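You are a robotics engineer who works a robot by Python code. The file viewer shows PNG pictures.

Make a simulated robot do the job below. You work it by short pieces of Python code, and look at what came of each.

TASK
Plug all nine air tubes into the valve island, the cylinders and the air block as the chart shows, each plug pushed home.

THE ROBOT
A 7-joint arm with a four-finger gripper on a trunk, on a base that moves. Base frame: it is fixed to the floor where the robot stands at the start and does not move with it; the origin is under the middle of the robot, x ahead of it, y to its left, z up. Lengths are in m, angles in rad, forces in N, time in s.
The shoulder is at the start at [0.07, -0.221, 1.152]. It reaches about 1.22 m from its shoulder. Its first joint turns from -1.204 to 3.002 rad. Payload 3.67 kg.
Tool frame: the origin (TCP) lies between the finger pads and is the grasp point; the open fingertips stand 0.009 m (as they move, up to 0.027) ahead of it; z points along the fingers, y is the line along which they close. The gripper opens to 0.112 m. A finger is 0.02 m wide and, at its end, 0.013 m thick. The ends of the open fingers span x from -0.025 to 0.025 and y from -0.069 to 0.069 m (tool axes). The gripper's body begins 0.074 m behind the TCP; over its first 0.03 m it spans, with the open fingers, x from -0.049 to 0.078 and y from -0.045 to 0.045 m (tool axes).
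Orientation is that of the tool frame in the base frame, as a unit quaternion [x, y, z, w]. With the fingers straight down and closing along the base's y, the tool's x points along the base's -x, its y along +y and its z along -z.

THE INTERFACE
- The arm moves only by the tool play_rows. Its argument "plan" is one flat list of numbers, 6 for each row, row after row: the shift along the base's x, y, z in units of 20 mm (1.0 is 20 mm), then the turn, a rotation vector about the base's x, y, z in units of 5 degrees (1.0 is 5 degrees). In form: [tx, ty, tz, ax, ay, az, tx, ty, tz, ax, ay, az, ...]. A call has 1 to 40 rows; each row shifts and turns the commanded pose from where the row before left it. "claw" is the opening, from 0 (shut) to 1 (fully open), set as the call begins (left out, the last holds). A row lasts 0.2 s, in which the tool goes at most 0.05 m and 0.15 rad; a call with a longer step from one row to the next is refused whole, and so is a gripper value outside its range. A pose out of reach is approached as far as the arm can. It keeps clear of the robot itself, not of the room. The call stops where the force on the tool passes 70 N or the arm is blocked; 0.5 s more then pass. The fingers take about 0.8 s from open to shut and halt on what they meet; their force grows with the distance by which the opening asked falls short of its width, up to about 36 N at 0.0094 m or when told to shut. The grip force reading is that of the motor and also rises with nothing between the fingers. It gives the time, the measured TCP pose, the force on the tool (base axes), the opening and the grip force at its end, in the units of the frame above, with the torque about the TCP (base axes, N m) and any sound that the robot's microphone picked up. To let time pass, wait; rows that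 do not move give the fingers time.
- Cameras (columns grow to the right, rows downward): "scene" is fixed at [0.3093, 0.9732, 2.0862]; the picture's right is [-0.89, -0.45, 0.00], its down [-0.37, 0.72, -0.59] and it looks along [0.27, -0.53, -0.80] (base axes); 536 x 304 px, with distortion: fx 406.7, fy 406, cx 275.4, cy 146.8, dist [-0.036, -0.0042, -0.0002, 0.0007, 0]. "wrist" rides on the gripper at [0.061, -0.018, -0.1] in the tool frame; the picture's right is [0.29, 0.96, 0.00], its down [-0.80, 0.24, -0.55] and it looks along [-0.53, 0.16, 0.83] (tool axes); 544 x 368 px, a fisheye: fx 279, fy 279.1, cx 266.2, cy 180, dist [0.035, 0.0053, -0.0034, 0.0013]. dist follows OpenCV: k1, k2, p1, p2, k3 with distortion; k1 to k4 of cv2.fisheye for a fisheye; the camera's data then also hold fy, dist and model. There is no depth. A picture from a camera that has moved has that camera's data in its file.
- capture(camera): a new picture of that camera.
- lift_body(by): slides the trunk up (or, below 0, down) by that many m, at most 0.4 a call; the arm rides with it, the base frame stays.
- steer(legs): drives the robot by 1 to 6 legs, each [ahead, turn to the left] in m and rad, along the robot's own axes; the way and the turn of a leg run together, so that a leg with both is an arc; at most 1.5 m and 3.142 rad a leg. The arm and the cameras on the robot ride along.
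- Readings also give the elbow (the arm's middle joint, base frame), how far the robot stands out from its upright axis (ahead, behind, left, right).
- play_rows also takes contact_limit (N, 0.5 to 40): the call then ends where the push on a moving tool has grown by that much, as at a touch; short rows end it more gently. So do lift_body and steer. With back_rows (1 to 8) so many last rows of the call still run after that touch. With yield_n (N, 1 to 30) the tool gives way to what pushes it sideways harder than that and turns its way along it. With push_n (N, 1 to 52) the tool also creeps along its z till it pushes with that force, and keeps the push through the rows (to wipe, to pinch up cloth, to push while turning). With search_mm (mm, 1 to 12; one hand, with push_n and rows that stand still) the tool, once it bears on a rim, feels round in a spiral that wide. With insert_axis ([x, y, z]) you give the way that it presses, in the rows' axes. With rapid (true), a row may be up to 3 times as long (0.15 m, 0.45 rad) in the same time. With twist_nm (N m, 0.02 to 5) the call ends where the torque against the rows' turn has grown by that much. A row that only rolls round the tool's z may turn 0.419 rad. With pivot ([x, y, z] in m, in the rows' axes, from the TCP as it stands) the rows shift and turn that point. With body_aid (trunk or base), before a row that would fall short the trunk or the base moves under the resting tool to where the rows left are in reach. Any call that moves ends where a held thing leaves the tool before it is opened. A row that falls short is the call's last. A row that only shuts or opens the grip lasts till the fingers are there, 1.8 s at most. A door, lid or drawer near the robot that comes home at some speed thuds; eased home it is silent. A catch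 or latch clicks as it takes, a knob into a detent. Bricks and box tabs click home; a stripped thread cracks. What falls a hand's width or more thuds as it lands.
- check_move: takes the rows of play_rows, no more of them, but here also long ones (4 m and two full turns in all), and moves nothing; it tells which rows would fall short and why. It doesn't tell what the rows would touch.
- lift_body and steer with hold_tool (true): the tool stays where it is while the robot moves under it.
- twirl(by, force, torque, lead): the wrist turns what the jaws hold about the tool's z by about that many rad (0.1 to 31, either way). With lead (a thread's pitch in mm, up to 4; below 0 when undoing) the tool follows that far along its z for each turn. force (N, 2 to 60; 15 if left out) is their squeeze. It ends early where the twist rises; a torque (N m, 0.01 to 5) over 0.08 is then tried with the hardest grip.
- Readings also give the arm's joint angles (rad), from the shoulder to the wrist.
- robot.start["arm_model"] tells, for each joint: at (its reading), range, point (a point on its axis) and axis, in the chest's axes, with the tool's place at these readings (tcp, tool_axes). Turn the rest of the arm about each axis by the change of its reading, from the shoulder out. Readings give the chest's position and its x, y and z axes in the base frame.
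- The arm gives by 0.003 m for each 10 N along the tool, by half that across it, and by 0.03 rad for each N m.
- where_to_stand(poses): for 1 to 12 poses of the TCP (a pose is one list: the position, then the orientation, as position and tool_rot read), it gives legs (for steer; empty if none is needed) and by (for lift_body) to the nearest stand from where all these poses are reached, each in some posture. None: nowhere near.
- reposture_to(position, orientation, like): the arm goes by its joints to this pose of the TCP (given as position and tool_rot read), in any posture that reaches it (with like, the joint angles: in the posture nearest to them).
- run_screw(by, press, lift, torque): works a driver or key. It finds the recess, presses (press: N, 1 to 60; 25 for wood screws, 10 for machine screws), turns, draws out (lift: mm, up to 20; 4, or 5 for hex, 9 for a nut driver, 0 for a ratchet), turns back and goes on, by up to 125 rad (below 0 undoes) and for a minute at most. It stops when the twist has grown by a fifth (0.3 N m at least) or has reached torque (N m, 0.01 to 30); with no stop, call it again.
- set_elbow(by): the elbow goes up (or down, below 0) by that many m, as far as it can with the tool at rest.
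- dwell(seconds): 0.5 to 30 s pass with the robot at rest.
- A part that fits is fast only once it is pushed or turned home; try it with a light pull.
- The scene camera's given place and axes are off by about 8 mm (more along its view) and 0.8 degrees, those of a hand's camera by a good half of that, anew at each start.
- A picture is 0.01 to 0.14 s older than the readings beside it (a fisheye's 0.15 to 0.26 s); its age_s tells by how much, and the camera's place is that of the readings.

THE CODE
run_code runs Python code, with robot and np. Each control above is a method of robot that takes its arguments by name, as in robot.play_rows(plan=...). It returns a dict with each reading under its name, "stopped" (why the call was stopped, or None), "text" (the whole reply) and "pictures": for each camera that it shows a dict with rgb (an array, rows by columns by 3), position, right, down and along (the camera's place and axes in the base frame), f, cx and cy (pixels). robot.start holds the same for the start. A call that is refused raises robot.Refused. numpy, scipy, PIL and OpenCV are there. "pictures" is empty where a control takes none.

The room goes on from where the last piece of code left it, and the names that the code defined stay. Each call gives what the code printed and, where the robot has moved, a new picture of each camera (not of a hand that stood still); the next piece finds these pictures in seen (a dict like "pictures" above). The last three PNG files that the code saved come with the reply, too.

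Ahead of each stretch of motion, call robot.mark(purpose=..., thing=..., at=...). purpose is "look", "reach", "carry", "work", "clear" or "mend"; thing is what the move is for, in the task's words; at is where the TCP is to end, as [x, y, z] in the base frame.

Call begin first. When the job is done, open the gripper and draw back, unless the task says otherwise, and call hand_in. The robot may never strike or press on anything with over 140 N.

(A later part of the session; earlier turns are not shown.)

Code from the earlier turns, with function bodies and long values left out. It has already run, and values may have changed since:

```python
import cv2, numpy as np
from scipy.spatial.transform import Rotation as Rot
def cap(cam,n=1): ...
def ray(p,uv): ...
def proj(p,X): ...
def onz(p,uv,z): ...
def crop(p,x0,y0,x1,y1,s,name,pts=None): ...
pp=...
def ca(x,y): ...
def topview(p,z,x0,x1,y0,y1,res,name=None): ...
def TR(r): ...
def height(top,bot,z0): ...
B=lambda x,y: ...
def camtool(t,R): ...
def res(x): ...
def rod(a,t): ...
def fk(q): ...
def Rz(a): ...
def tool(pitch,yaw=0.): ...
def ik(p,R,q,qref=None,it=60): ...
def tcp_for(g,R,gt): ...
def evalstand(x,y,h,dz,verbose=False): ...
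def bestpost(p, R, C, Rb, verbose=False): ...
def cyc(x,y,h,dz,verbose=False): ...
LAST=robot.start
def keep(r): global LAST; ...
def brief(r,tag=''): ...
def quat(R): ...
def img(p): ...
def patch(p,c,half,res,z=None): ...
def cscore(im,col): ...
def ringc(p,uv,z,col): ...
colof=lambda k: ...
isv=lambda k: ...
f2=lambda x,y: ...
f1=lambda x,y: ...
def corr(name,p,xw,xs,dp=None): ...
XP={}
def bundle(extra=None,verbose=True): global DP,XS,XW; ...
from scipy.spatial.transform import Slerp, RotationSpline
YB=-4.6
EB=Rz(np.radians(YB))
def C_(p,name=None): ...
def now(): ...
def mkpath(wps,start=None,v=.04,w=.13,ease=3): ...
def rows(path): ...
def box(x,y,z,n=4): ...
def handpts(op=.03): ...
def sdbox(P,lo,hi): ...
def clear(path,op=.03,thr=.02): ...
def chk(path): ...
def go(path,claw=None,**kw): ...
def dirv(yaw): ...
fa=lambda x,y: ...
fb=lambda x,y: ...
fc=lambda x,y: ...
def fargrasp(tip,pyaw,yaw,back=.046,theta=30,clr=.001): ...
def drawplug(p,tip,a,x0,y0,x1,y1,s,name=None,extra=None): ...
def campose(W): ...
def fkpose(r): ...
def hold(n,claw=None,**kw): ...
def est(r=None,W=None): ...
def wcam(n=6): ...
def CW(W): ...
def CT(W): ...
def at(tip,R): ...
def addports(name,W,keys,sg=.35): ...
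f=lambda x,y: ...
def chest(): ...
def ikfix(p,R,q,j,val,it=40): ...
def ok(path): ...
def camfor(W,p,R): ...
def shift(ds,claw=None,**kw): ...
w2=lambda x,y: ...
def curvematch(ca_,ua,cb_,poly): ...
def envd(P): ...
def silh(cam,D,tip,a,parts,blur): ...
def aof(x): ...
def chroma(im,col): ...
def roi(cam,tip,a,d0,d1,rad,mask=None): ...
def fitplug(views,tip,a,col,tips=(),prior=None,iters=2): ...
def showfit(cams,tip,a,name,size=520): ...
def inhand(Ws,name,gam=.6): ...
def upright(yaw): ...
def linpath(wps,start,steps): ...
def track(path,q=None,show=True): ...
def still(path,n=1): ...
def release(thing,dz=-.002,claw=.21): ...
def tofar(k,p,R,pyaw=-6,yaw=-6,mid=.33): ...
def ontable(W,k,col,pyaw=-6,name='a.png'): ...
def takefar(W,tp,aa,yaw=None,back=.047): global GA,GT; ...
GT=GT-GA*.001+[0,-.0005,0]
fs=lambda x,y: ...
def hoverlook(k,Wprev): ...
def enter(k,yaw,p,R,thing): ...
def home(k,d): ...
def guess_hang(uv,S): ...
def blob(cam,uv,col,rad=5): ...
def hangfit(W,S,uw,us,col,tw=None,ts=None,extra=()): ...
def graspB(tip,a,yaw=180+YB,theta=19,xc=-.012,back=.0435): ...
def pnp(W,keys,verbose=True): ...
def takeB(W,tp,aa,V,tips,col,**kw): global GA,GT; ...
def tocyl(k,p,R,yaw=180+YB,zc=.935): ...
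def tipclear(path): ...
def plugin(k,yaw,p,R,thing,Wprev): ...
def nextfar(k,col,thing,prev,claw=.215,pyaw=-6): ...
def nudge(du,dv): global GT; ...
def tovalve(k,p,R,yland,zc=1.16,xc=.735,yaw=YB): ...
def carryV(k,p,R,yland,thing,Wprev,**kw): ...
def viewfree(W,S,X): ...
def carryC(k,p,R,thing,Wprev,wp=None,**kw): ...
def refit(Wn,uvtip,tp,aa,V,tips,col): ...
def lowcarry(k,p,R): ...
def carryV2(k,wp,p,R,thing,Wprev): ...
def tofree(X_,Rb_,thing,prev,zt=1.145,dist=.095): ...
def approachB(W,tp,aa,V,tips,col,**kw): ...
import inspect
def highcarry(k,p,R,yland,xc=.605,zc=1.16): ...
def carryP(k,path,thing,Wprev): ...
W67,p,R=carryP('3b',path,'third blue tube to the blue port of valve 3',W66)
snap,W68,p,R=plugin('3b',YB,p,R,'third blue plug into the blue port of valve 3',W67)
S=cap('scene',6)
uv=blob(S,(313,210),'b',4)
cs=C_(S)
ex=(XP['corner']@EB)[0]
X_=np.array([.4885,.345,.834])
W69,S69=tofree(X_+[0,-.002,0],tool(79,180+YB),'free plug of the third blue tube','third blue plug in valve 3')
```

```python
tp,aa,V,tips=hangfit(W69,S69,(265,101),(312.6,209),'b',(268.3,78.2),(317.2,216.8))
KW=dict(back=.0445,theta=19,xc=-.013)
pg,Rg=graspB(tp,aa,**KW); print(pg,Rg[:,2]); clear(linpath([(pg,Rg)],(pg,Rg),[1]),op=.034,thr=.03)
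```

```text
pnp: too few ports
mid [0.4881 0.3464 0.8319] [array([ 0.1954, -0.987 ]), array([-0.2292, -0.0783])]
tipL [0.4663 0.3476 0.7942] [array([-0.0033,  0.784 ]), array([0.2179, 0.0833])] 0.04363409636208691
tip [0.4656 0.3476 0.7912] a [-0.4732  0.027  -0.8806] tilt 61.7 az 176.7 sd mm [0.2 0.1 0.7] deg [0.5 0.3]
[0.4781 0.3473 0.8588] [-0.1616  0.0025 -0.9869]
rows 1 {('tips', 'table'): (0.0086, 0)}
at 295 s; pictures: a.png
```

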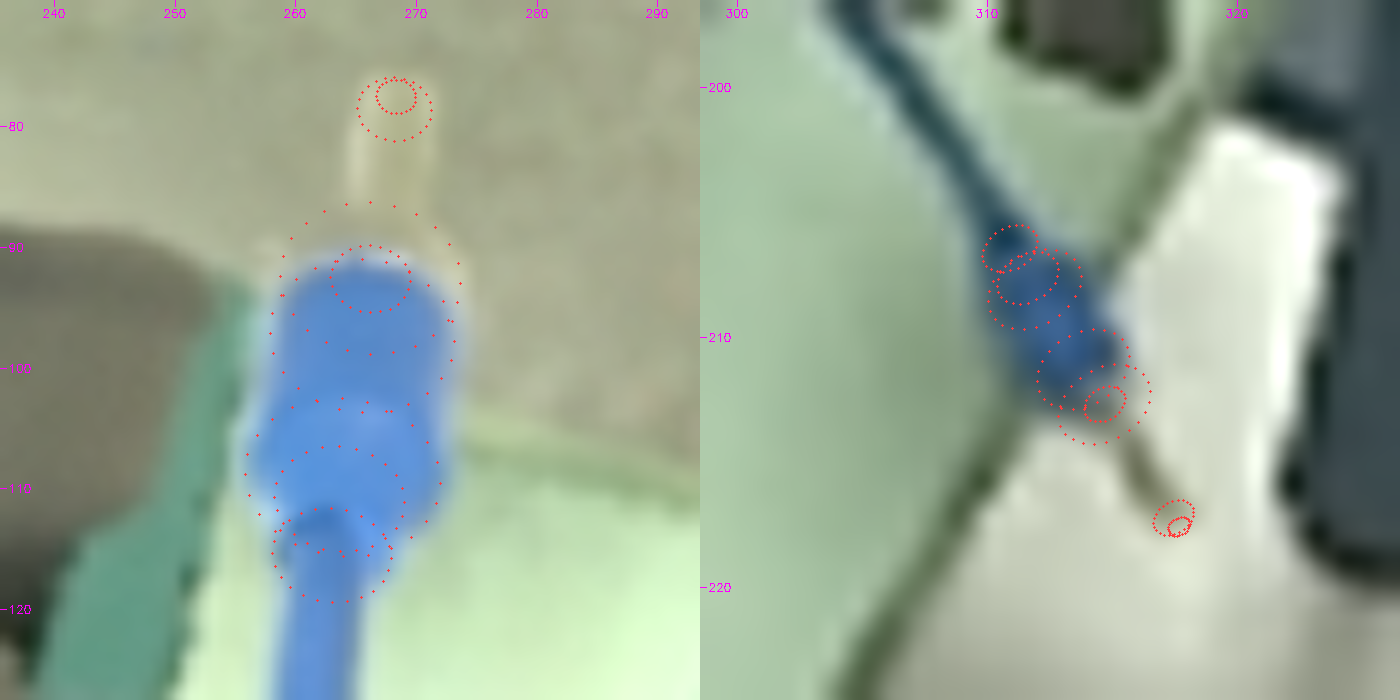

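```python
W70,tp2,aa2=approachB(W69,tp,aa,V,tips,'b',**KW)
```

```text
rows 8 {}
 t 296.7 p [0.4784, 0.3466, 0.8696] F [0.2, 0.1, -0.3] T [0.02, -0.01, 0.0] op 0.0342 gf 0.0 q [ 1.25  0.7   1.29  2.21  1.23  1.37 -1.63] stop None
    ["joints allow a turn about the tool's z of: [4.887, -1.396]"]
    err mm [-2.3 -0.7 -2. ] mrad [-6.  2. -2.]
tip [0.466  0.348  0.7871] a [-0.4579  0.0276 -0.8886] tilt 62.7 az 176.6 sd mm [0.1 0.1 0.5] deg [0.4 0.2]
tip px [[266.1714 109.4845]]
at 297 s; pictures: scene, wrist, a.png
```

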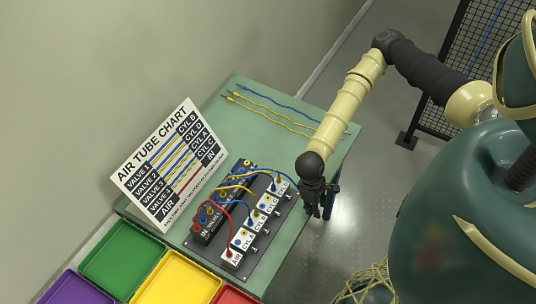

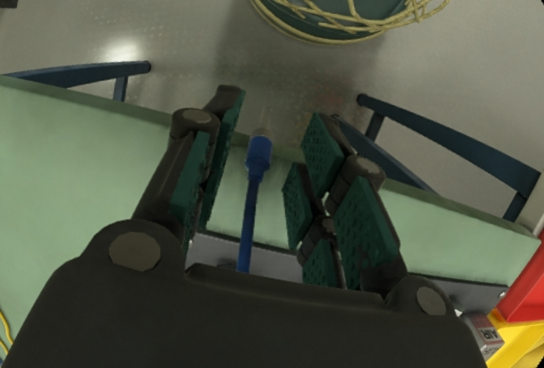

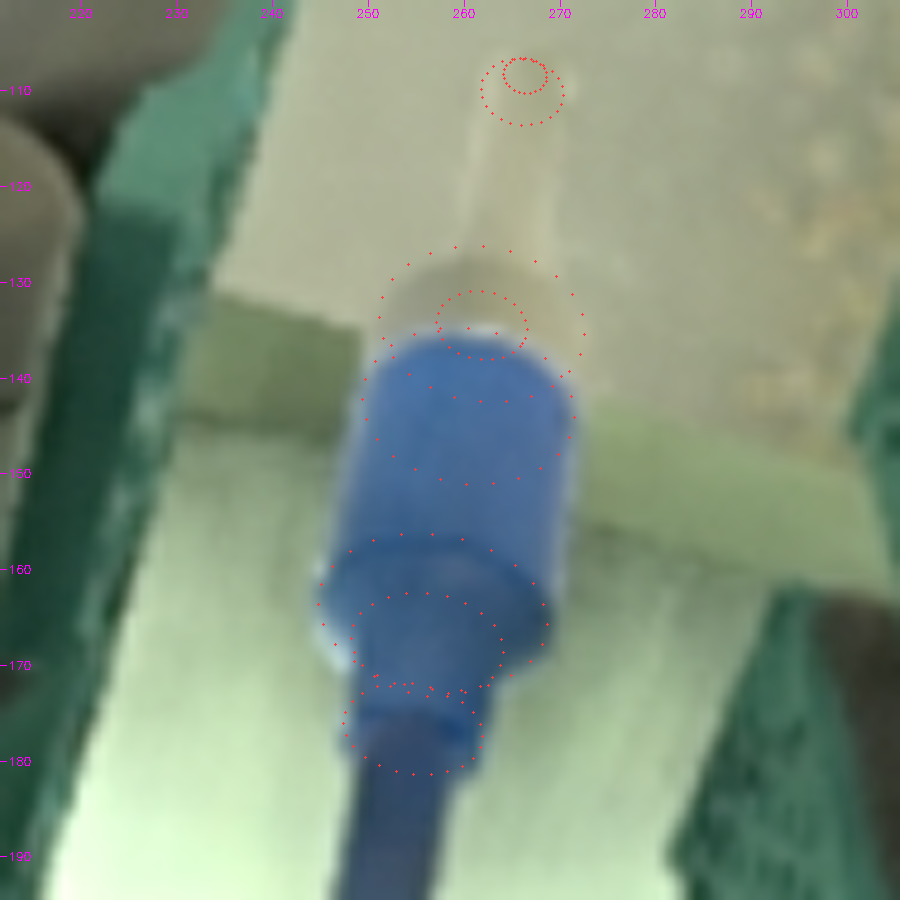

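```python
tp2,aa2=refit(W70,(266.3,109.3),tp2,aa2,V,tips,'b')
W71,p,R=takeB(W70,tp2,aa2,V,tips,'b',**KW)
def overcyl(k,p,R,zc=1.07):
    P=XP[k]; Ri=upright(180+YB); t0=p+R@GT; Rm=Slerp([0,1],Rot.from_matrix([R,Ri])); dy=P[1]-t0[1]
    return [at((t0[0]-.002,t0[1],t0[2]+.05),Rm(.1).as_matrix()),at((.505,t0[1]+.1*dy,.97),Rm(.4).as_matrix()),at((.565,t0[1]+.42*dy,zc),Rm(.75).as_matrix()),at((.595,t0[1]+.85*dy,zc),Rm(.95).as_matrix()),
            at(P+[-.022,.002,.12],Ri),at(P+[-.002,0,.045],Ri),at(P+[0,0,.02],Ri)]
wp=overcyl('Ab',p,R); path=still(mkpath(wp,start=(p,R),v=.03)); clear(path,op=.014,thr=.012); tipclear(path); track(path); print(ok(path))
```

```text
tip [0.4659 0.348  0.7872] a [-0.4602  0.0285 -0.8874] tilt 62.5 az 176.5 sd mm [0.1 0.1 0.5] deg [0.2 0.1]
rows 3 {('tips', 'table'): (0.0074, 3)}
 t 297.6 p [0.4769, 0.347, 0.8561] F [0.4, -0.6, 0.1] T [0.01, 0.04, -0.01] op 0.0342 gf 0.0 q [ 1.23  0.71  1.27  2.21  1.2   1.35 -1.62] stop None
    ["joints allow a turn about the tool's z of: [5.061, -1.396]"]
    err mm [-0.6 -0.7 -1.1] mrad [0. 3. 1.]
 t 298.3 p [0.4761, 0.3468, 0.8577] F [0.3, 0.6, -1.3] T [-0.02, 0.01, 0.02] op 0.0137 gf 35.7 q [ 1.23  0.71  1.27  2.21  1.2   1.35 -1.62] stop None
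    ['mean force: [-0.21, 0.08, 0.1]', "joints allow a turn about the tool's z of: [5.061, -1.396]"]
tip [0.0013 0.0002 0.0685] a [0.3237 0.0046 0.9461] tilt -71.1 az 0.8 sd mm [0.1 0.1 0.2] deg [0.2 0.2]
before close [0.0014 0.0002 0.0681] [ 0.3242 -0.0002  0.946 ] -> [0.0013 0.0002 0.0685] [0.3237 0.0046 0.9461]
rows 24 {('tips', 'table'): (0.0079, 0)}
tip clearance {'table': 0.009, 'cyl': 0.02}
q min [ 1.24  0.2   1.28  1.99  1.01  1.36 -1.61] max [ 1.6   0.73  1.54  2.39  1.39  1.61 -1.27] end [ 1.43  0.2   1.32  1.99  1.01  1.46 -1.31]
True
at 298 s; pictures: scene, wrist, a.png
```

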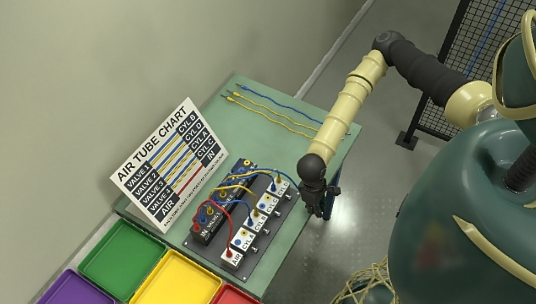

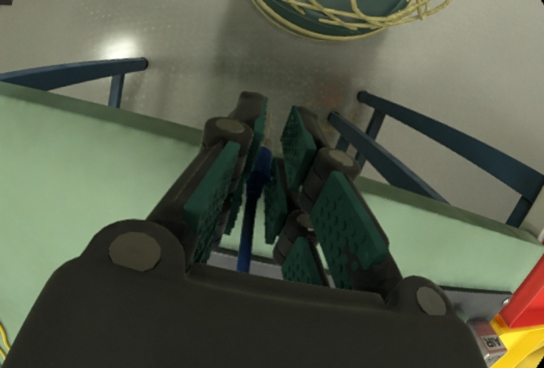

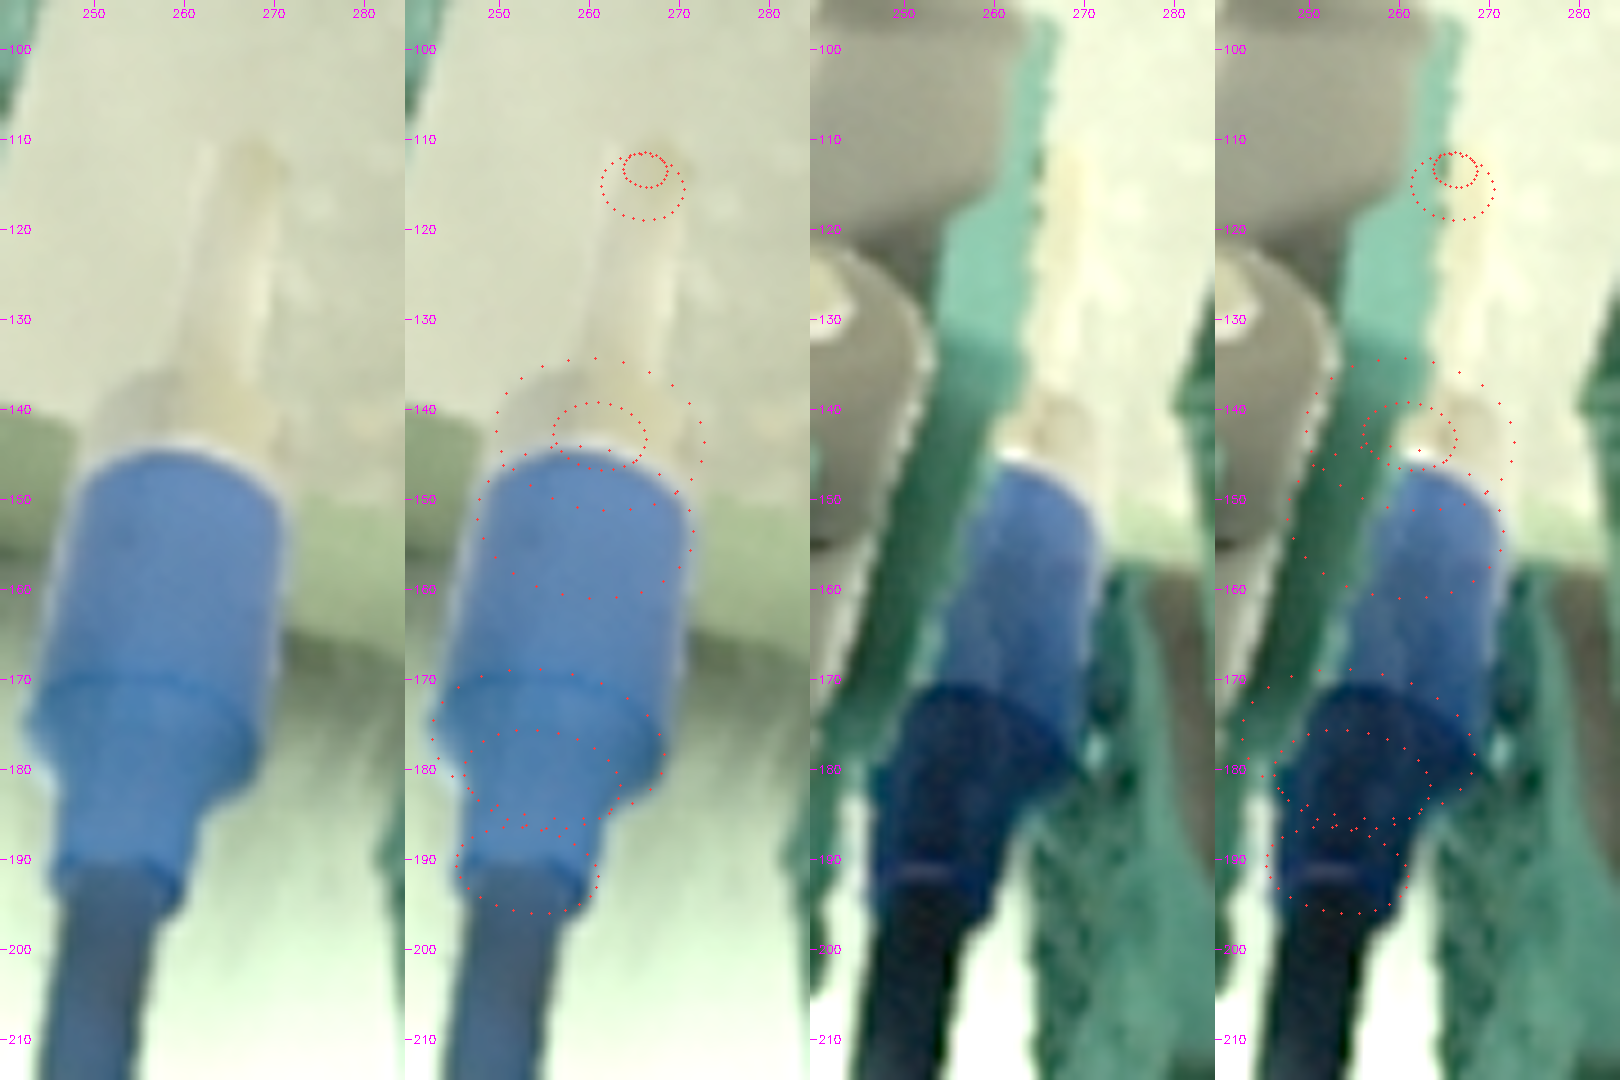

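```python
nudge(.6,-.6)
W72,p,R=carryC('Ab',p,R,'third blue tube to the blue port of cylinder A',W71,wp=overcyl('Ab',p,R)); print(LAST['elbow'])
```

```text
GT [0.0018 0.0005 0.0686]
rows 24 {('tips', 'table'): (0.0079, 0)}
tip clearance {'table': 0.01, 'cyl': 0.02}
q min [ 1.24  0.2   1.28  1.99  1.01  1.36 -1.61] max [ 1.6   0.73  1.54  2.39  1.39  1.61 -1.27] end [ 1.43  0.2   1.32  1.99  1.01  1.46 -1.31]
 t 303.3 p [0.6294, 0.578, 0.9635] F [-0.4, -0.4, 1.0] T [0.01, -0.01, -0.01] op 0.0137 gf 35.9 q [ 1.44  0.2   1.32  1.99  1.    1.46 -1.31] stop None
    ["joints allow a turn about the tool's z of: [4.887, -1.92]"]
    err mm [-0.5 -0.3 -0.3] mrad [-3. -2.  2.]
pnp ['3y', '4b', '4y', 'Ay', 'Cb', 'Cy'] shift mm [ 0.15 -0.47  1.25] mrad [-2.7 -0.8  0.3] px [0.3 2.6 0.1 0.2 0.4 0.4]
tip [ 0.2063 -0.9605 21.9223] [ 0.004  -0.0053 -1.    ] tip px [[266.6472 114.0578]]
[0.5863, 0.1169, 1.2777]
at 303 s; pictures: scene, wrist, a.png, b.png
```

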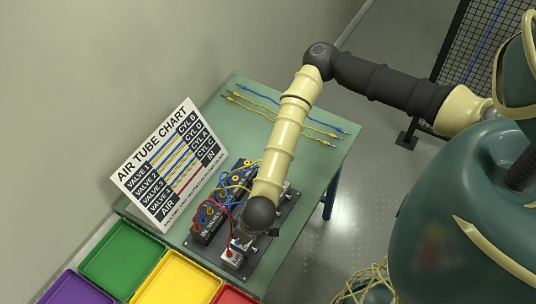

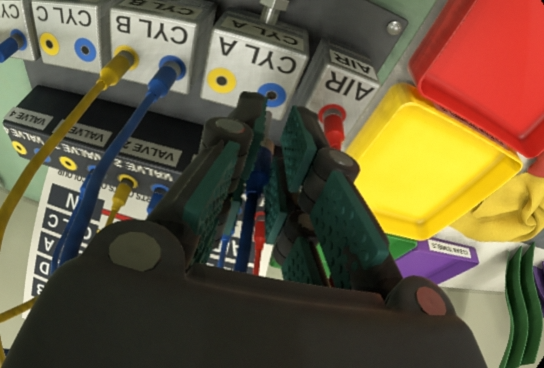

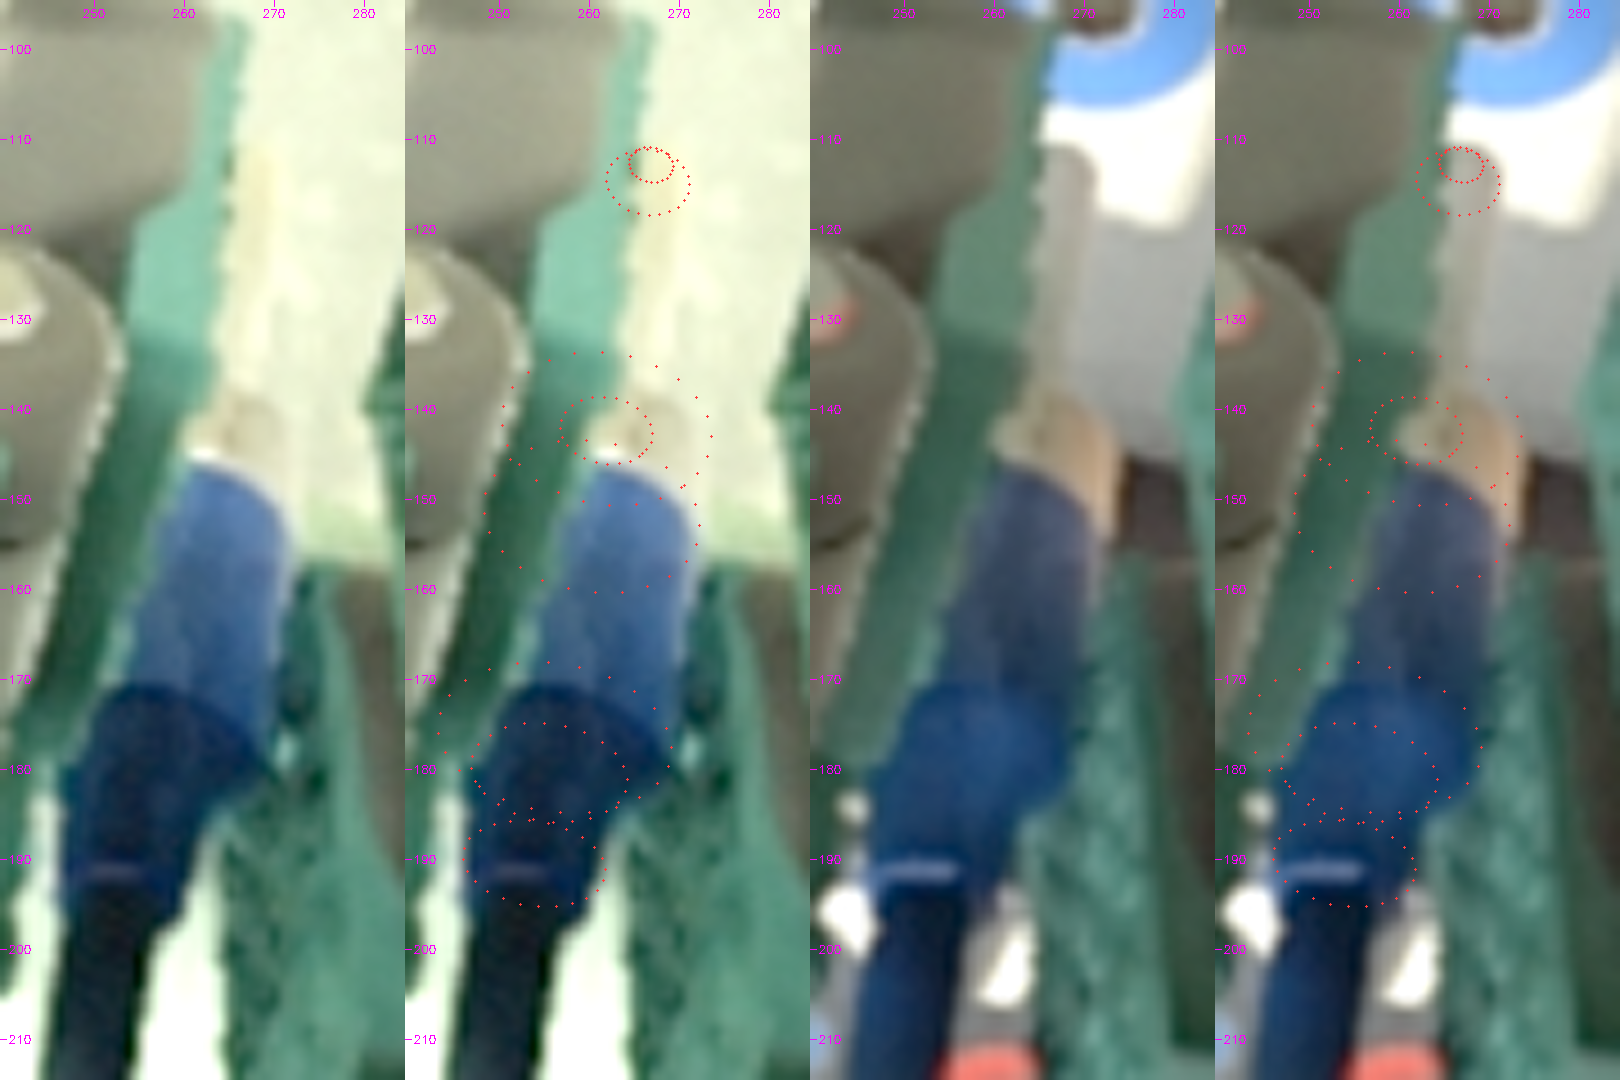

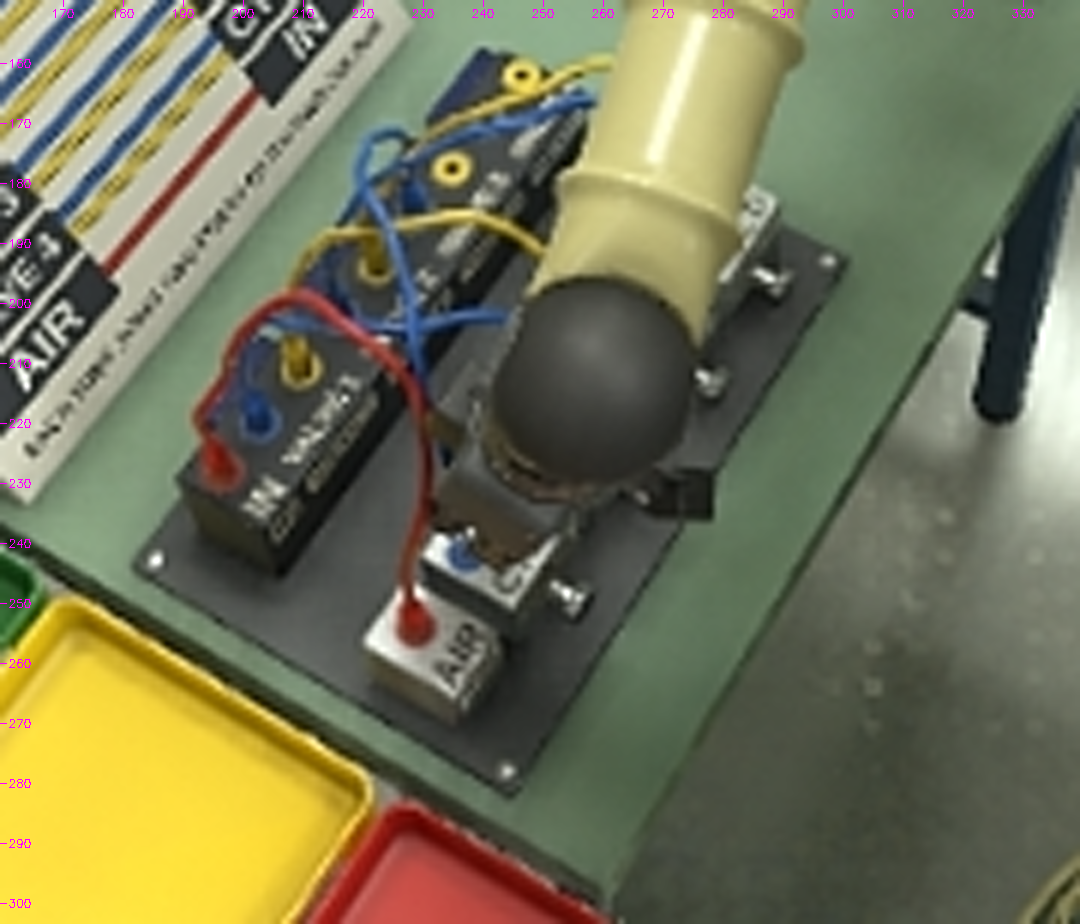

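```python
nudge(.3,-.4)
p,R=pnp(W72,[k for k in pp if k!='4b']); print((p+R@GT-XP['Ab'])*1000)
snap,W73,p,R=plugin('Ab',180+YB,p,R,'third blue plug into the blue port of cylinder A',W72)
```

```text
GT [0.0021 0.0006 0.0687]
pnp ['3y', '4y', 'Ay', 'Cb', 'Cy'] shift mm [ 0.13 -0.46  1.27] mrad [-2.7 -0.9  0.3] px [0.3 0.1 0.1 0.4 0.4]
[-0.0431 -0.8113 21.7744]
 t 305.0 p [0.6301, 0.5798, 0.9335] F [2.5, -0.8, 3.2] T [-0.11, -0.16, -0.03] op 0.0137 gf 35.5 q [ 1.4   0.19  1.29  1.97  0.96  1.43 -1.3 ] stop None
    ["joints allow a turn about the tool's z of: [5.236, -2.094]"]
    err mm [-0.1  1.6  0.5] mrad [ 5. -2.  3.]
tip [ 0.744   0.354  -9.4913]
 t 306.7 p [0.6297, 0.5789, 0.9126] F [0.3, -2.7, 23.7] T [-0.12, -0.44, -0.01] op 0.0137 gf 35.4 q [ 1.38  0.19  1.26  1.95  0.93  1.41 -1.3 ] stop None
    ["joints allow a turn about the tool's z of: [4.887, -2.094]", 'heard: snap']
SNAP tip [  1.0733   0.8193 -29.8302] corner [-34.6222   2.9317   1.9386]
 t 307.6 p [0.6304, 0.5798, 0.9155] F [0.2, 0.8, -9.5] T [0.0, 0.13, -0.05] op 0.0137 gf 35.7 q [ 1.38  0.19  1.28  1.95  0.94  1.41 -1.31] stop None
    ['mean force: [0.08, 1.25, -10.0]', "joints allow a turn about the tool's z of: [4.887, -2.094]"]
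pulled: tip [ -0.0788   1.2689 -28.5196]
at 308 s; pictures: scene, wrist, a.png
```

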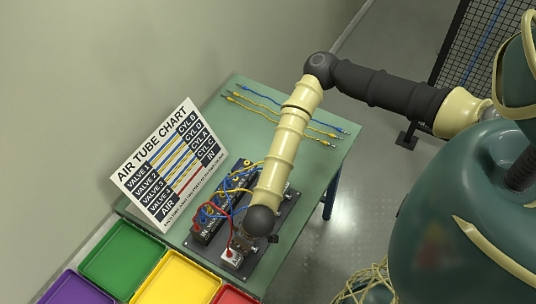

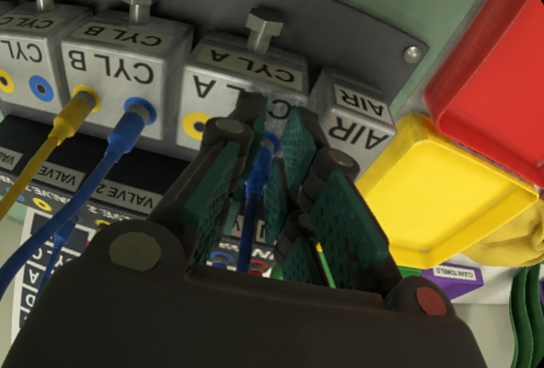

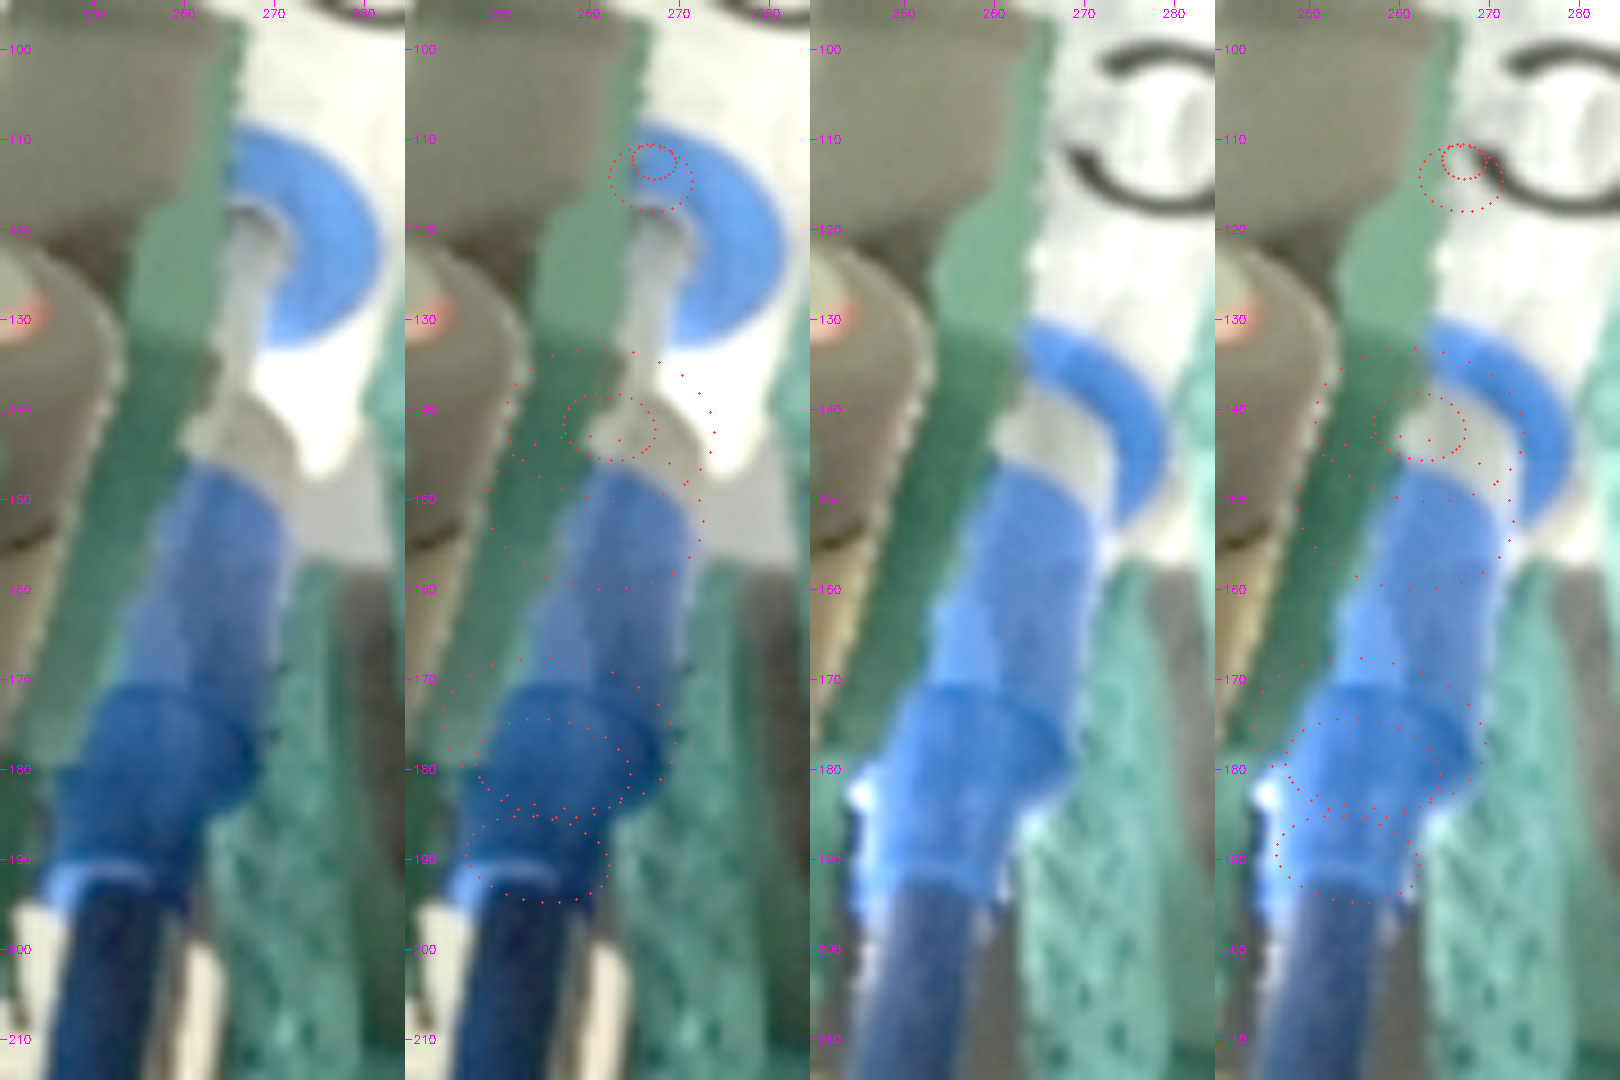

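```python
W74,tp,aa=nextfar('f4','y','far plug of the third yellow tube','third blue tube',claw=.21)
print(tp,aa); S=cap('scene',6); crop(S,160,140,340,304,6,'b.png');
```

```text
t 308.5 p [0.6308, 0.5778, 0.9172] F [-0.2, -0.9, 0.2] T [0.03, -0.04, -0.01] op 0.0231 gf 0.1 q [ 1.38  0.19  1.28  1.95  0.95  1.41 -1.31] stop None
    ["joints allow a turn about the tool's z of: [4.887, -2.094]"]
rows 36 {('tips', 'cyl'): (0.0065, 0)}
q min [ 0.93  0.2   1.29  1.34  0.14  0.56 -1.3 ] max [1.45 1.29 1.85 2.29 1.44 1.58 1.25] end [0.93 0.76 1.84 1.34 0.14 0.56 1.24]
 t 316.0 p [0.9865, 0.0214, 0.8685] F [-0.1, 0.2, -0.9] T [-0.02, 0.0, 0.01] op 0.0231 gf 0.1 q [0.94 0.77 1.83 1.35 0.16 0.56 1.24] stop None
    ["joints allow a turn about the tool's z of: [2.443, -6.283]"]
    err mm [ 0.6  0.7 -1. ] mrad [6. 3. 2.]
tip [1.0479 0.013  0.8259] a [ 0.9958 -0.0913  0.0001] tilt -0.0 az 354.8 sd mm [0.1 0.1 0.1] deg [0.1 0.2]
moved [-0.2722 -1.1381 -0.3165]
[1.0479 0.013  0.8259] [ 0.9958 -0.0913  0.0001]
at 316 s; pictures: scene, wrist, a.png, b.png
```

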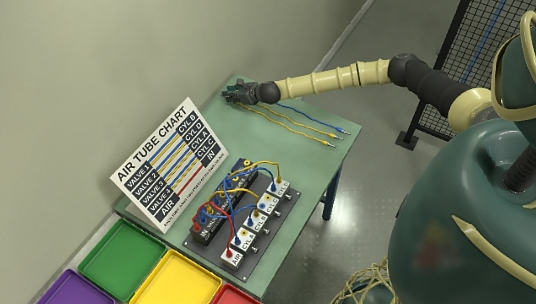

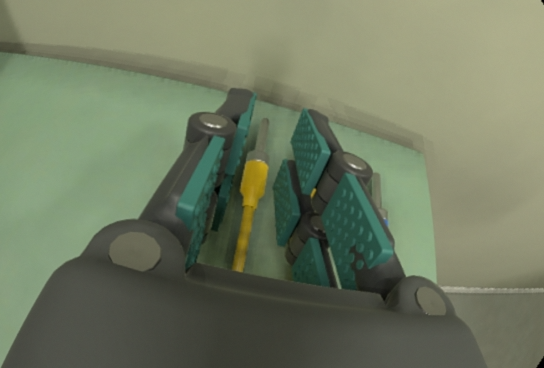

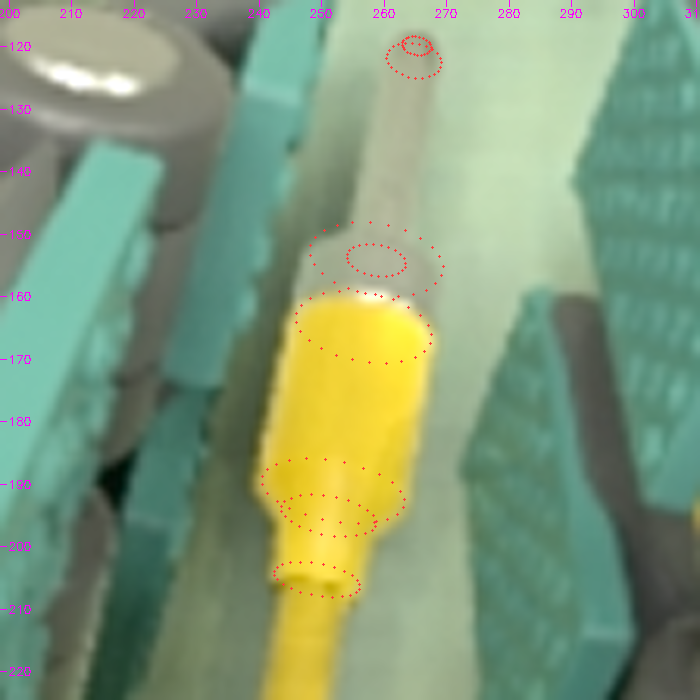

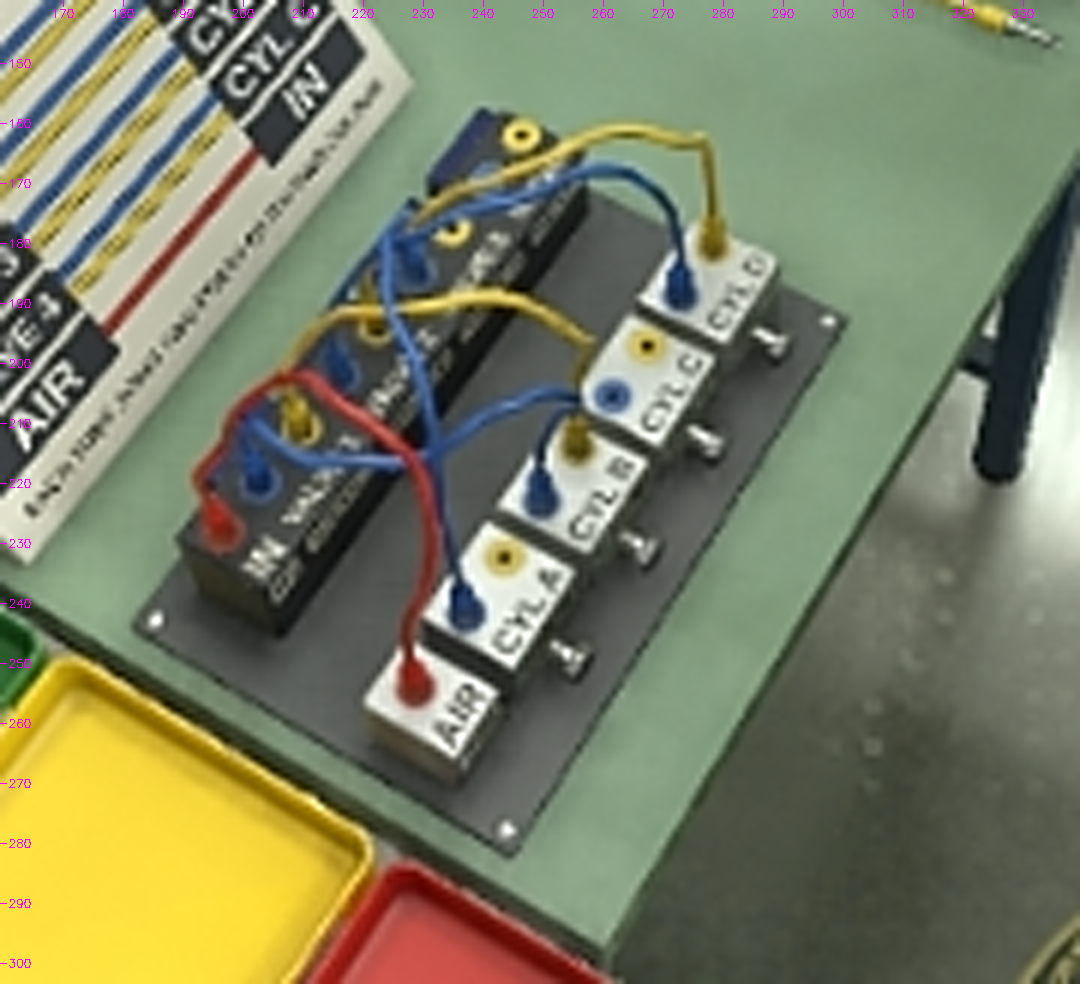

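```python
W75,p,R=takefar(W74,tp,aa,back=.048); nudge(.4,-1.0)
wp=highcarry('3y',p,R,.275,zc=1.15)
path=still(mkpath(wp,start=(p,R),v=.034,w=.125,ease=4)); clear(path,op=.014,thr=.015); tipclear(path); Q=track(path)
W76,p,R=carryP('3y',path,'third yellow tube to the yellow port of valve 3',W75)
```

```text
t 316.9 p [0.9892, 0.0186, 0.856] F [0.2, -0.9, 1.3] T [0.04, -0.04, -0.01] op 0.0231 gf 0.0 q [0.93 0.75 1.83 1.32 0.13 0.53 1.24] stop None
    ["joints allow a turn about the tool's z of: [2.443, -6.283]"]
    err mm [-0.3  0.3  0.7] mrad [-3. -1. -3.]
 t 317.7 p [0.9896, 0.0191, 0.854] F [0.4, 0.9, 1.2] T [0.0, -0.02, -0.02] op 0.0135 gf 35.6 q [0.93 0.75 1.84 1.32 0.13 0.53 1.25] stop None
    ['mean force: [0.47, 0.07, 1.37]', "joints allow a turn about the tool's z of: [2.443, -6.283]"]
GT [0.0047 0.0011 0.065 ] GA [ 0.4992 -0.0031  0.8665]
GT [0.0054 0.0001 0.0652]
rows 36 {('tips', 'table'): (-0.0003, 0)}
tip clearance {'table': 0.007, 'valve': 0.02}
q min [0.94 0.33 1.73 1.29 0.15 0.55 0.9 ] max [1.41 1.05 1.94 2.07 1.78 1.92 1.27] end [1.25 0.33 1.73 1.29 1.68 1.86 0.94]
 t 325.1 p [0.7917, 0.3802, 0.9789] F [0.1, -0.6, -1.0] T [-0.01, -0.03, -0.01] op 0.0135 gf 36.4 q [1.43 0.34 1.44 1.3  1.9  1.69 0.9 ] stop None
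    ["joints allow a turn about the tool's z of: [2.443, -3.84]"]
    err mm [-1.  -0.5  1.4] mrad [ 6. -3.  2.]
elbow [0.5612, 0.0423, 1.2707]
pnp ['3y', '4b', '4y', 'Cy'] shift mm [-0.04 -0.48  0.36] mrad [-1.3 -0.6  0.1] px [0.8 0.2 0.3 1. ]
tip [-1.6984 -0.359  22.1564] [ 0.0019  0.0047 -1.    ] tip px [[267.687  110.6157]]
at 325 s; pictures: scene, wrist, a.png, b.png
```

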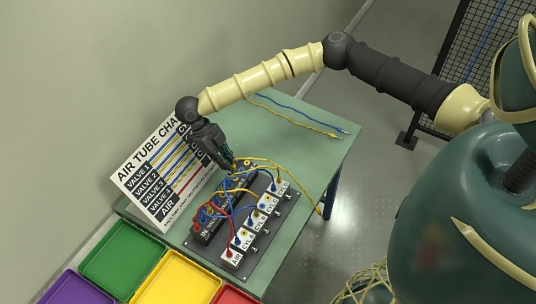

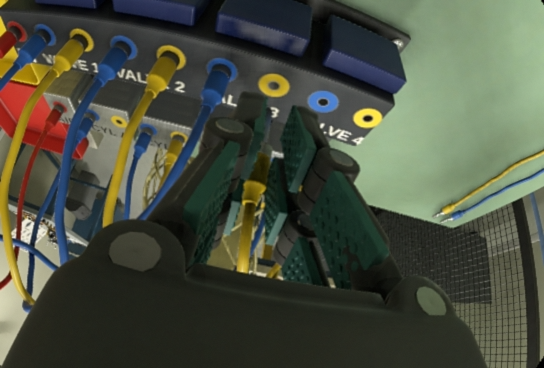

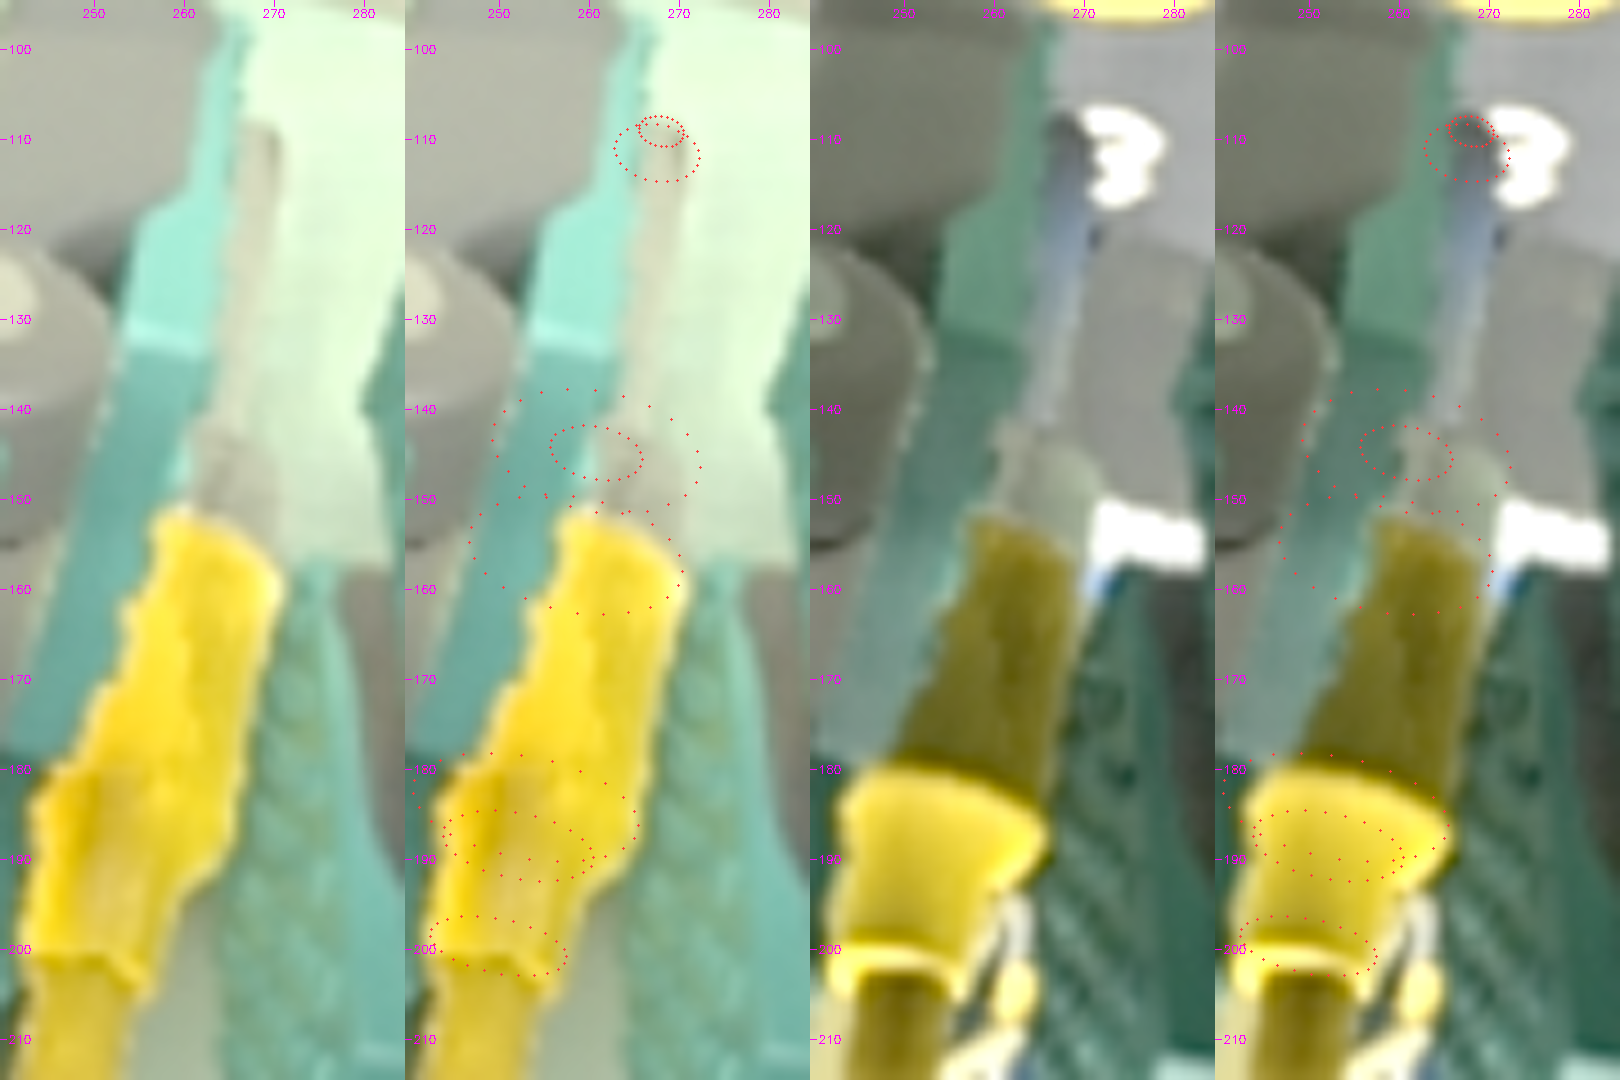

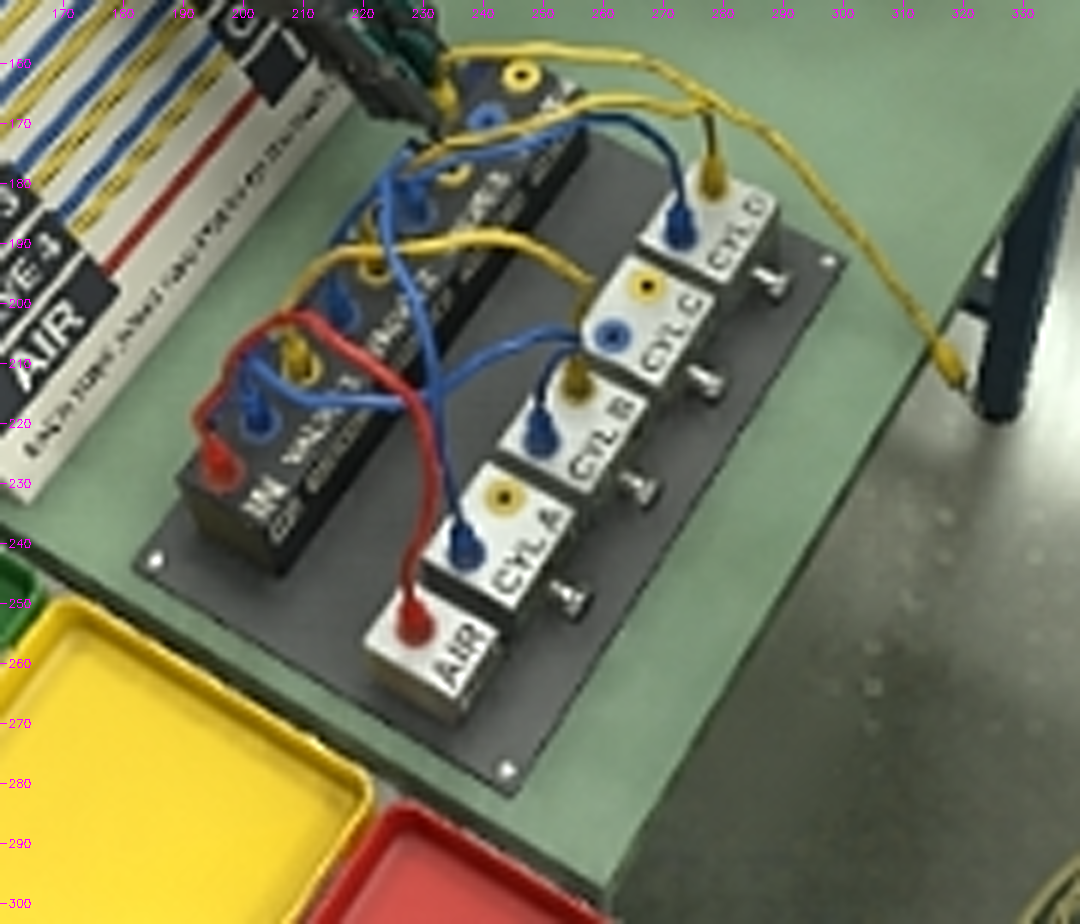

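```python
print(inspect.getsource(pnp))
for ks in (['3y','4b','4y'],['3y','4b','4y','Ay']):
    p_,R_=pnp(W76,ks); print((p_+R_@GT-XP['3y'])*1000, proj(camfor(W76,p_,R_),np.array([XP[k] for k in ('3y','4b','4y','Ay')])))
crop(W76,250,65,390,135,10,'a.png',pts=proj(camfor(W76,p,R),np.array([XP[k] for k in ('3y','4b','4y')])));
```

```text
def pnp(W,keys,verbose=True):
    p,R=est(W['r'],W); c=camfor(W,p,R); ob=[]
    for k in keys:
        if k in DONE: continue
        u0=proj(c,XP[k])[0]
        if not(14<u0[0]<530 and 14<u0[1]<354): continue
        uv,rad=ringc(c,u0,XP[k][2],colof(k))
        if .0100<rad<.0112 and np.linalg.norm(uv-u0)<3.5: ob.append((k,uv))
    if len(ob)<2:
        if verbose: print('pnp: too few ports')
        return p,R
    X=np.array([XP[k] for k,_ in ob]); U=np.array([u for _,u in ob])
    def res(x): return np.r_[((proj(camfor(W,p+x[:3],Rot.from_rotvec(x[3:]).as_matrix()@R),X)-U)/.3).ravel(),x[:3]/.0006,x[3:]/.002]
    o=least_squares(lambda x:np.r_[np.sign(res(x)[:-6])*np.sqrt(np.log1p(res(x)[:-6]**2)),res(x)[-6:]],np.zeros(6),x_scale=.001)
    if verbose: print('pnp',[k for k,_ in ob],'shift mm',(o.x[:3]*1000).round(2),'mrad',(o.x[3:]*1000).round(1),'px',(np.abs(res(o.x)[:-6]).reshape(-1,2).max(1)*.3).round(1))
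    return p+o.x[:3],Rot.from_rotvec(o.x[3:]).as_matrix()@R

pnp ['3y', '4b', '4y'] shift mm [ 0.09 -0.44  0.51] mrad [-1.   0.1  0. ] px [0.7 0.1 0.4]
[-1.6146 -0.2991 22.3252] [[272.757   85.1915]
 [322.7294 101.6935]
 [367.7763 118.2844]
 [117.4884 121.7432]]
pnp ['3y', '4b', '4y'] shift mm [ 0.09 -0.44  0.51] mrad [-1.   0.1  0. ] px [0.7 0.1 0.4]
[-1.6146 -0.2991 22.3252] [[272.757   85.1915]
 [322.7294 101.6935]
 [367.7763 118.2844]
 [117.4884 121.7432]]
at 325 s; pictures: a.png
```

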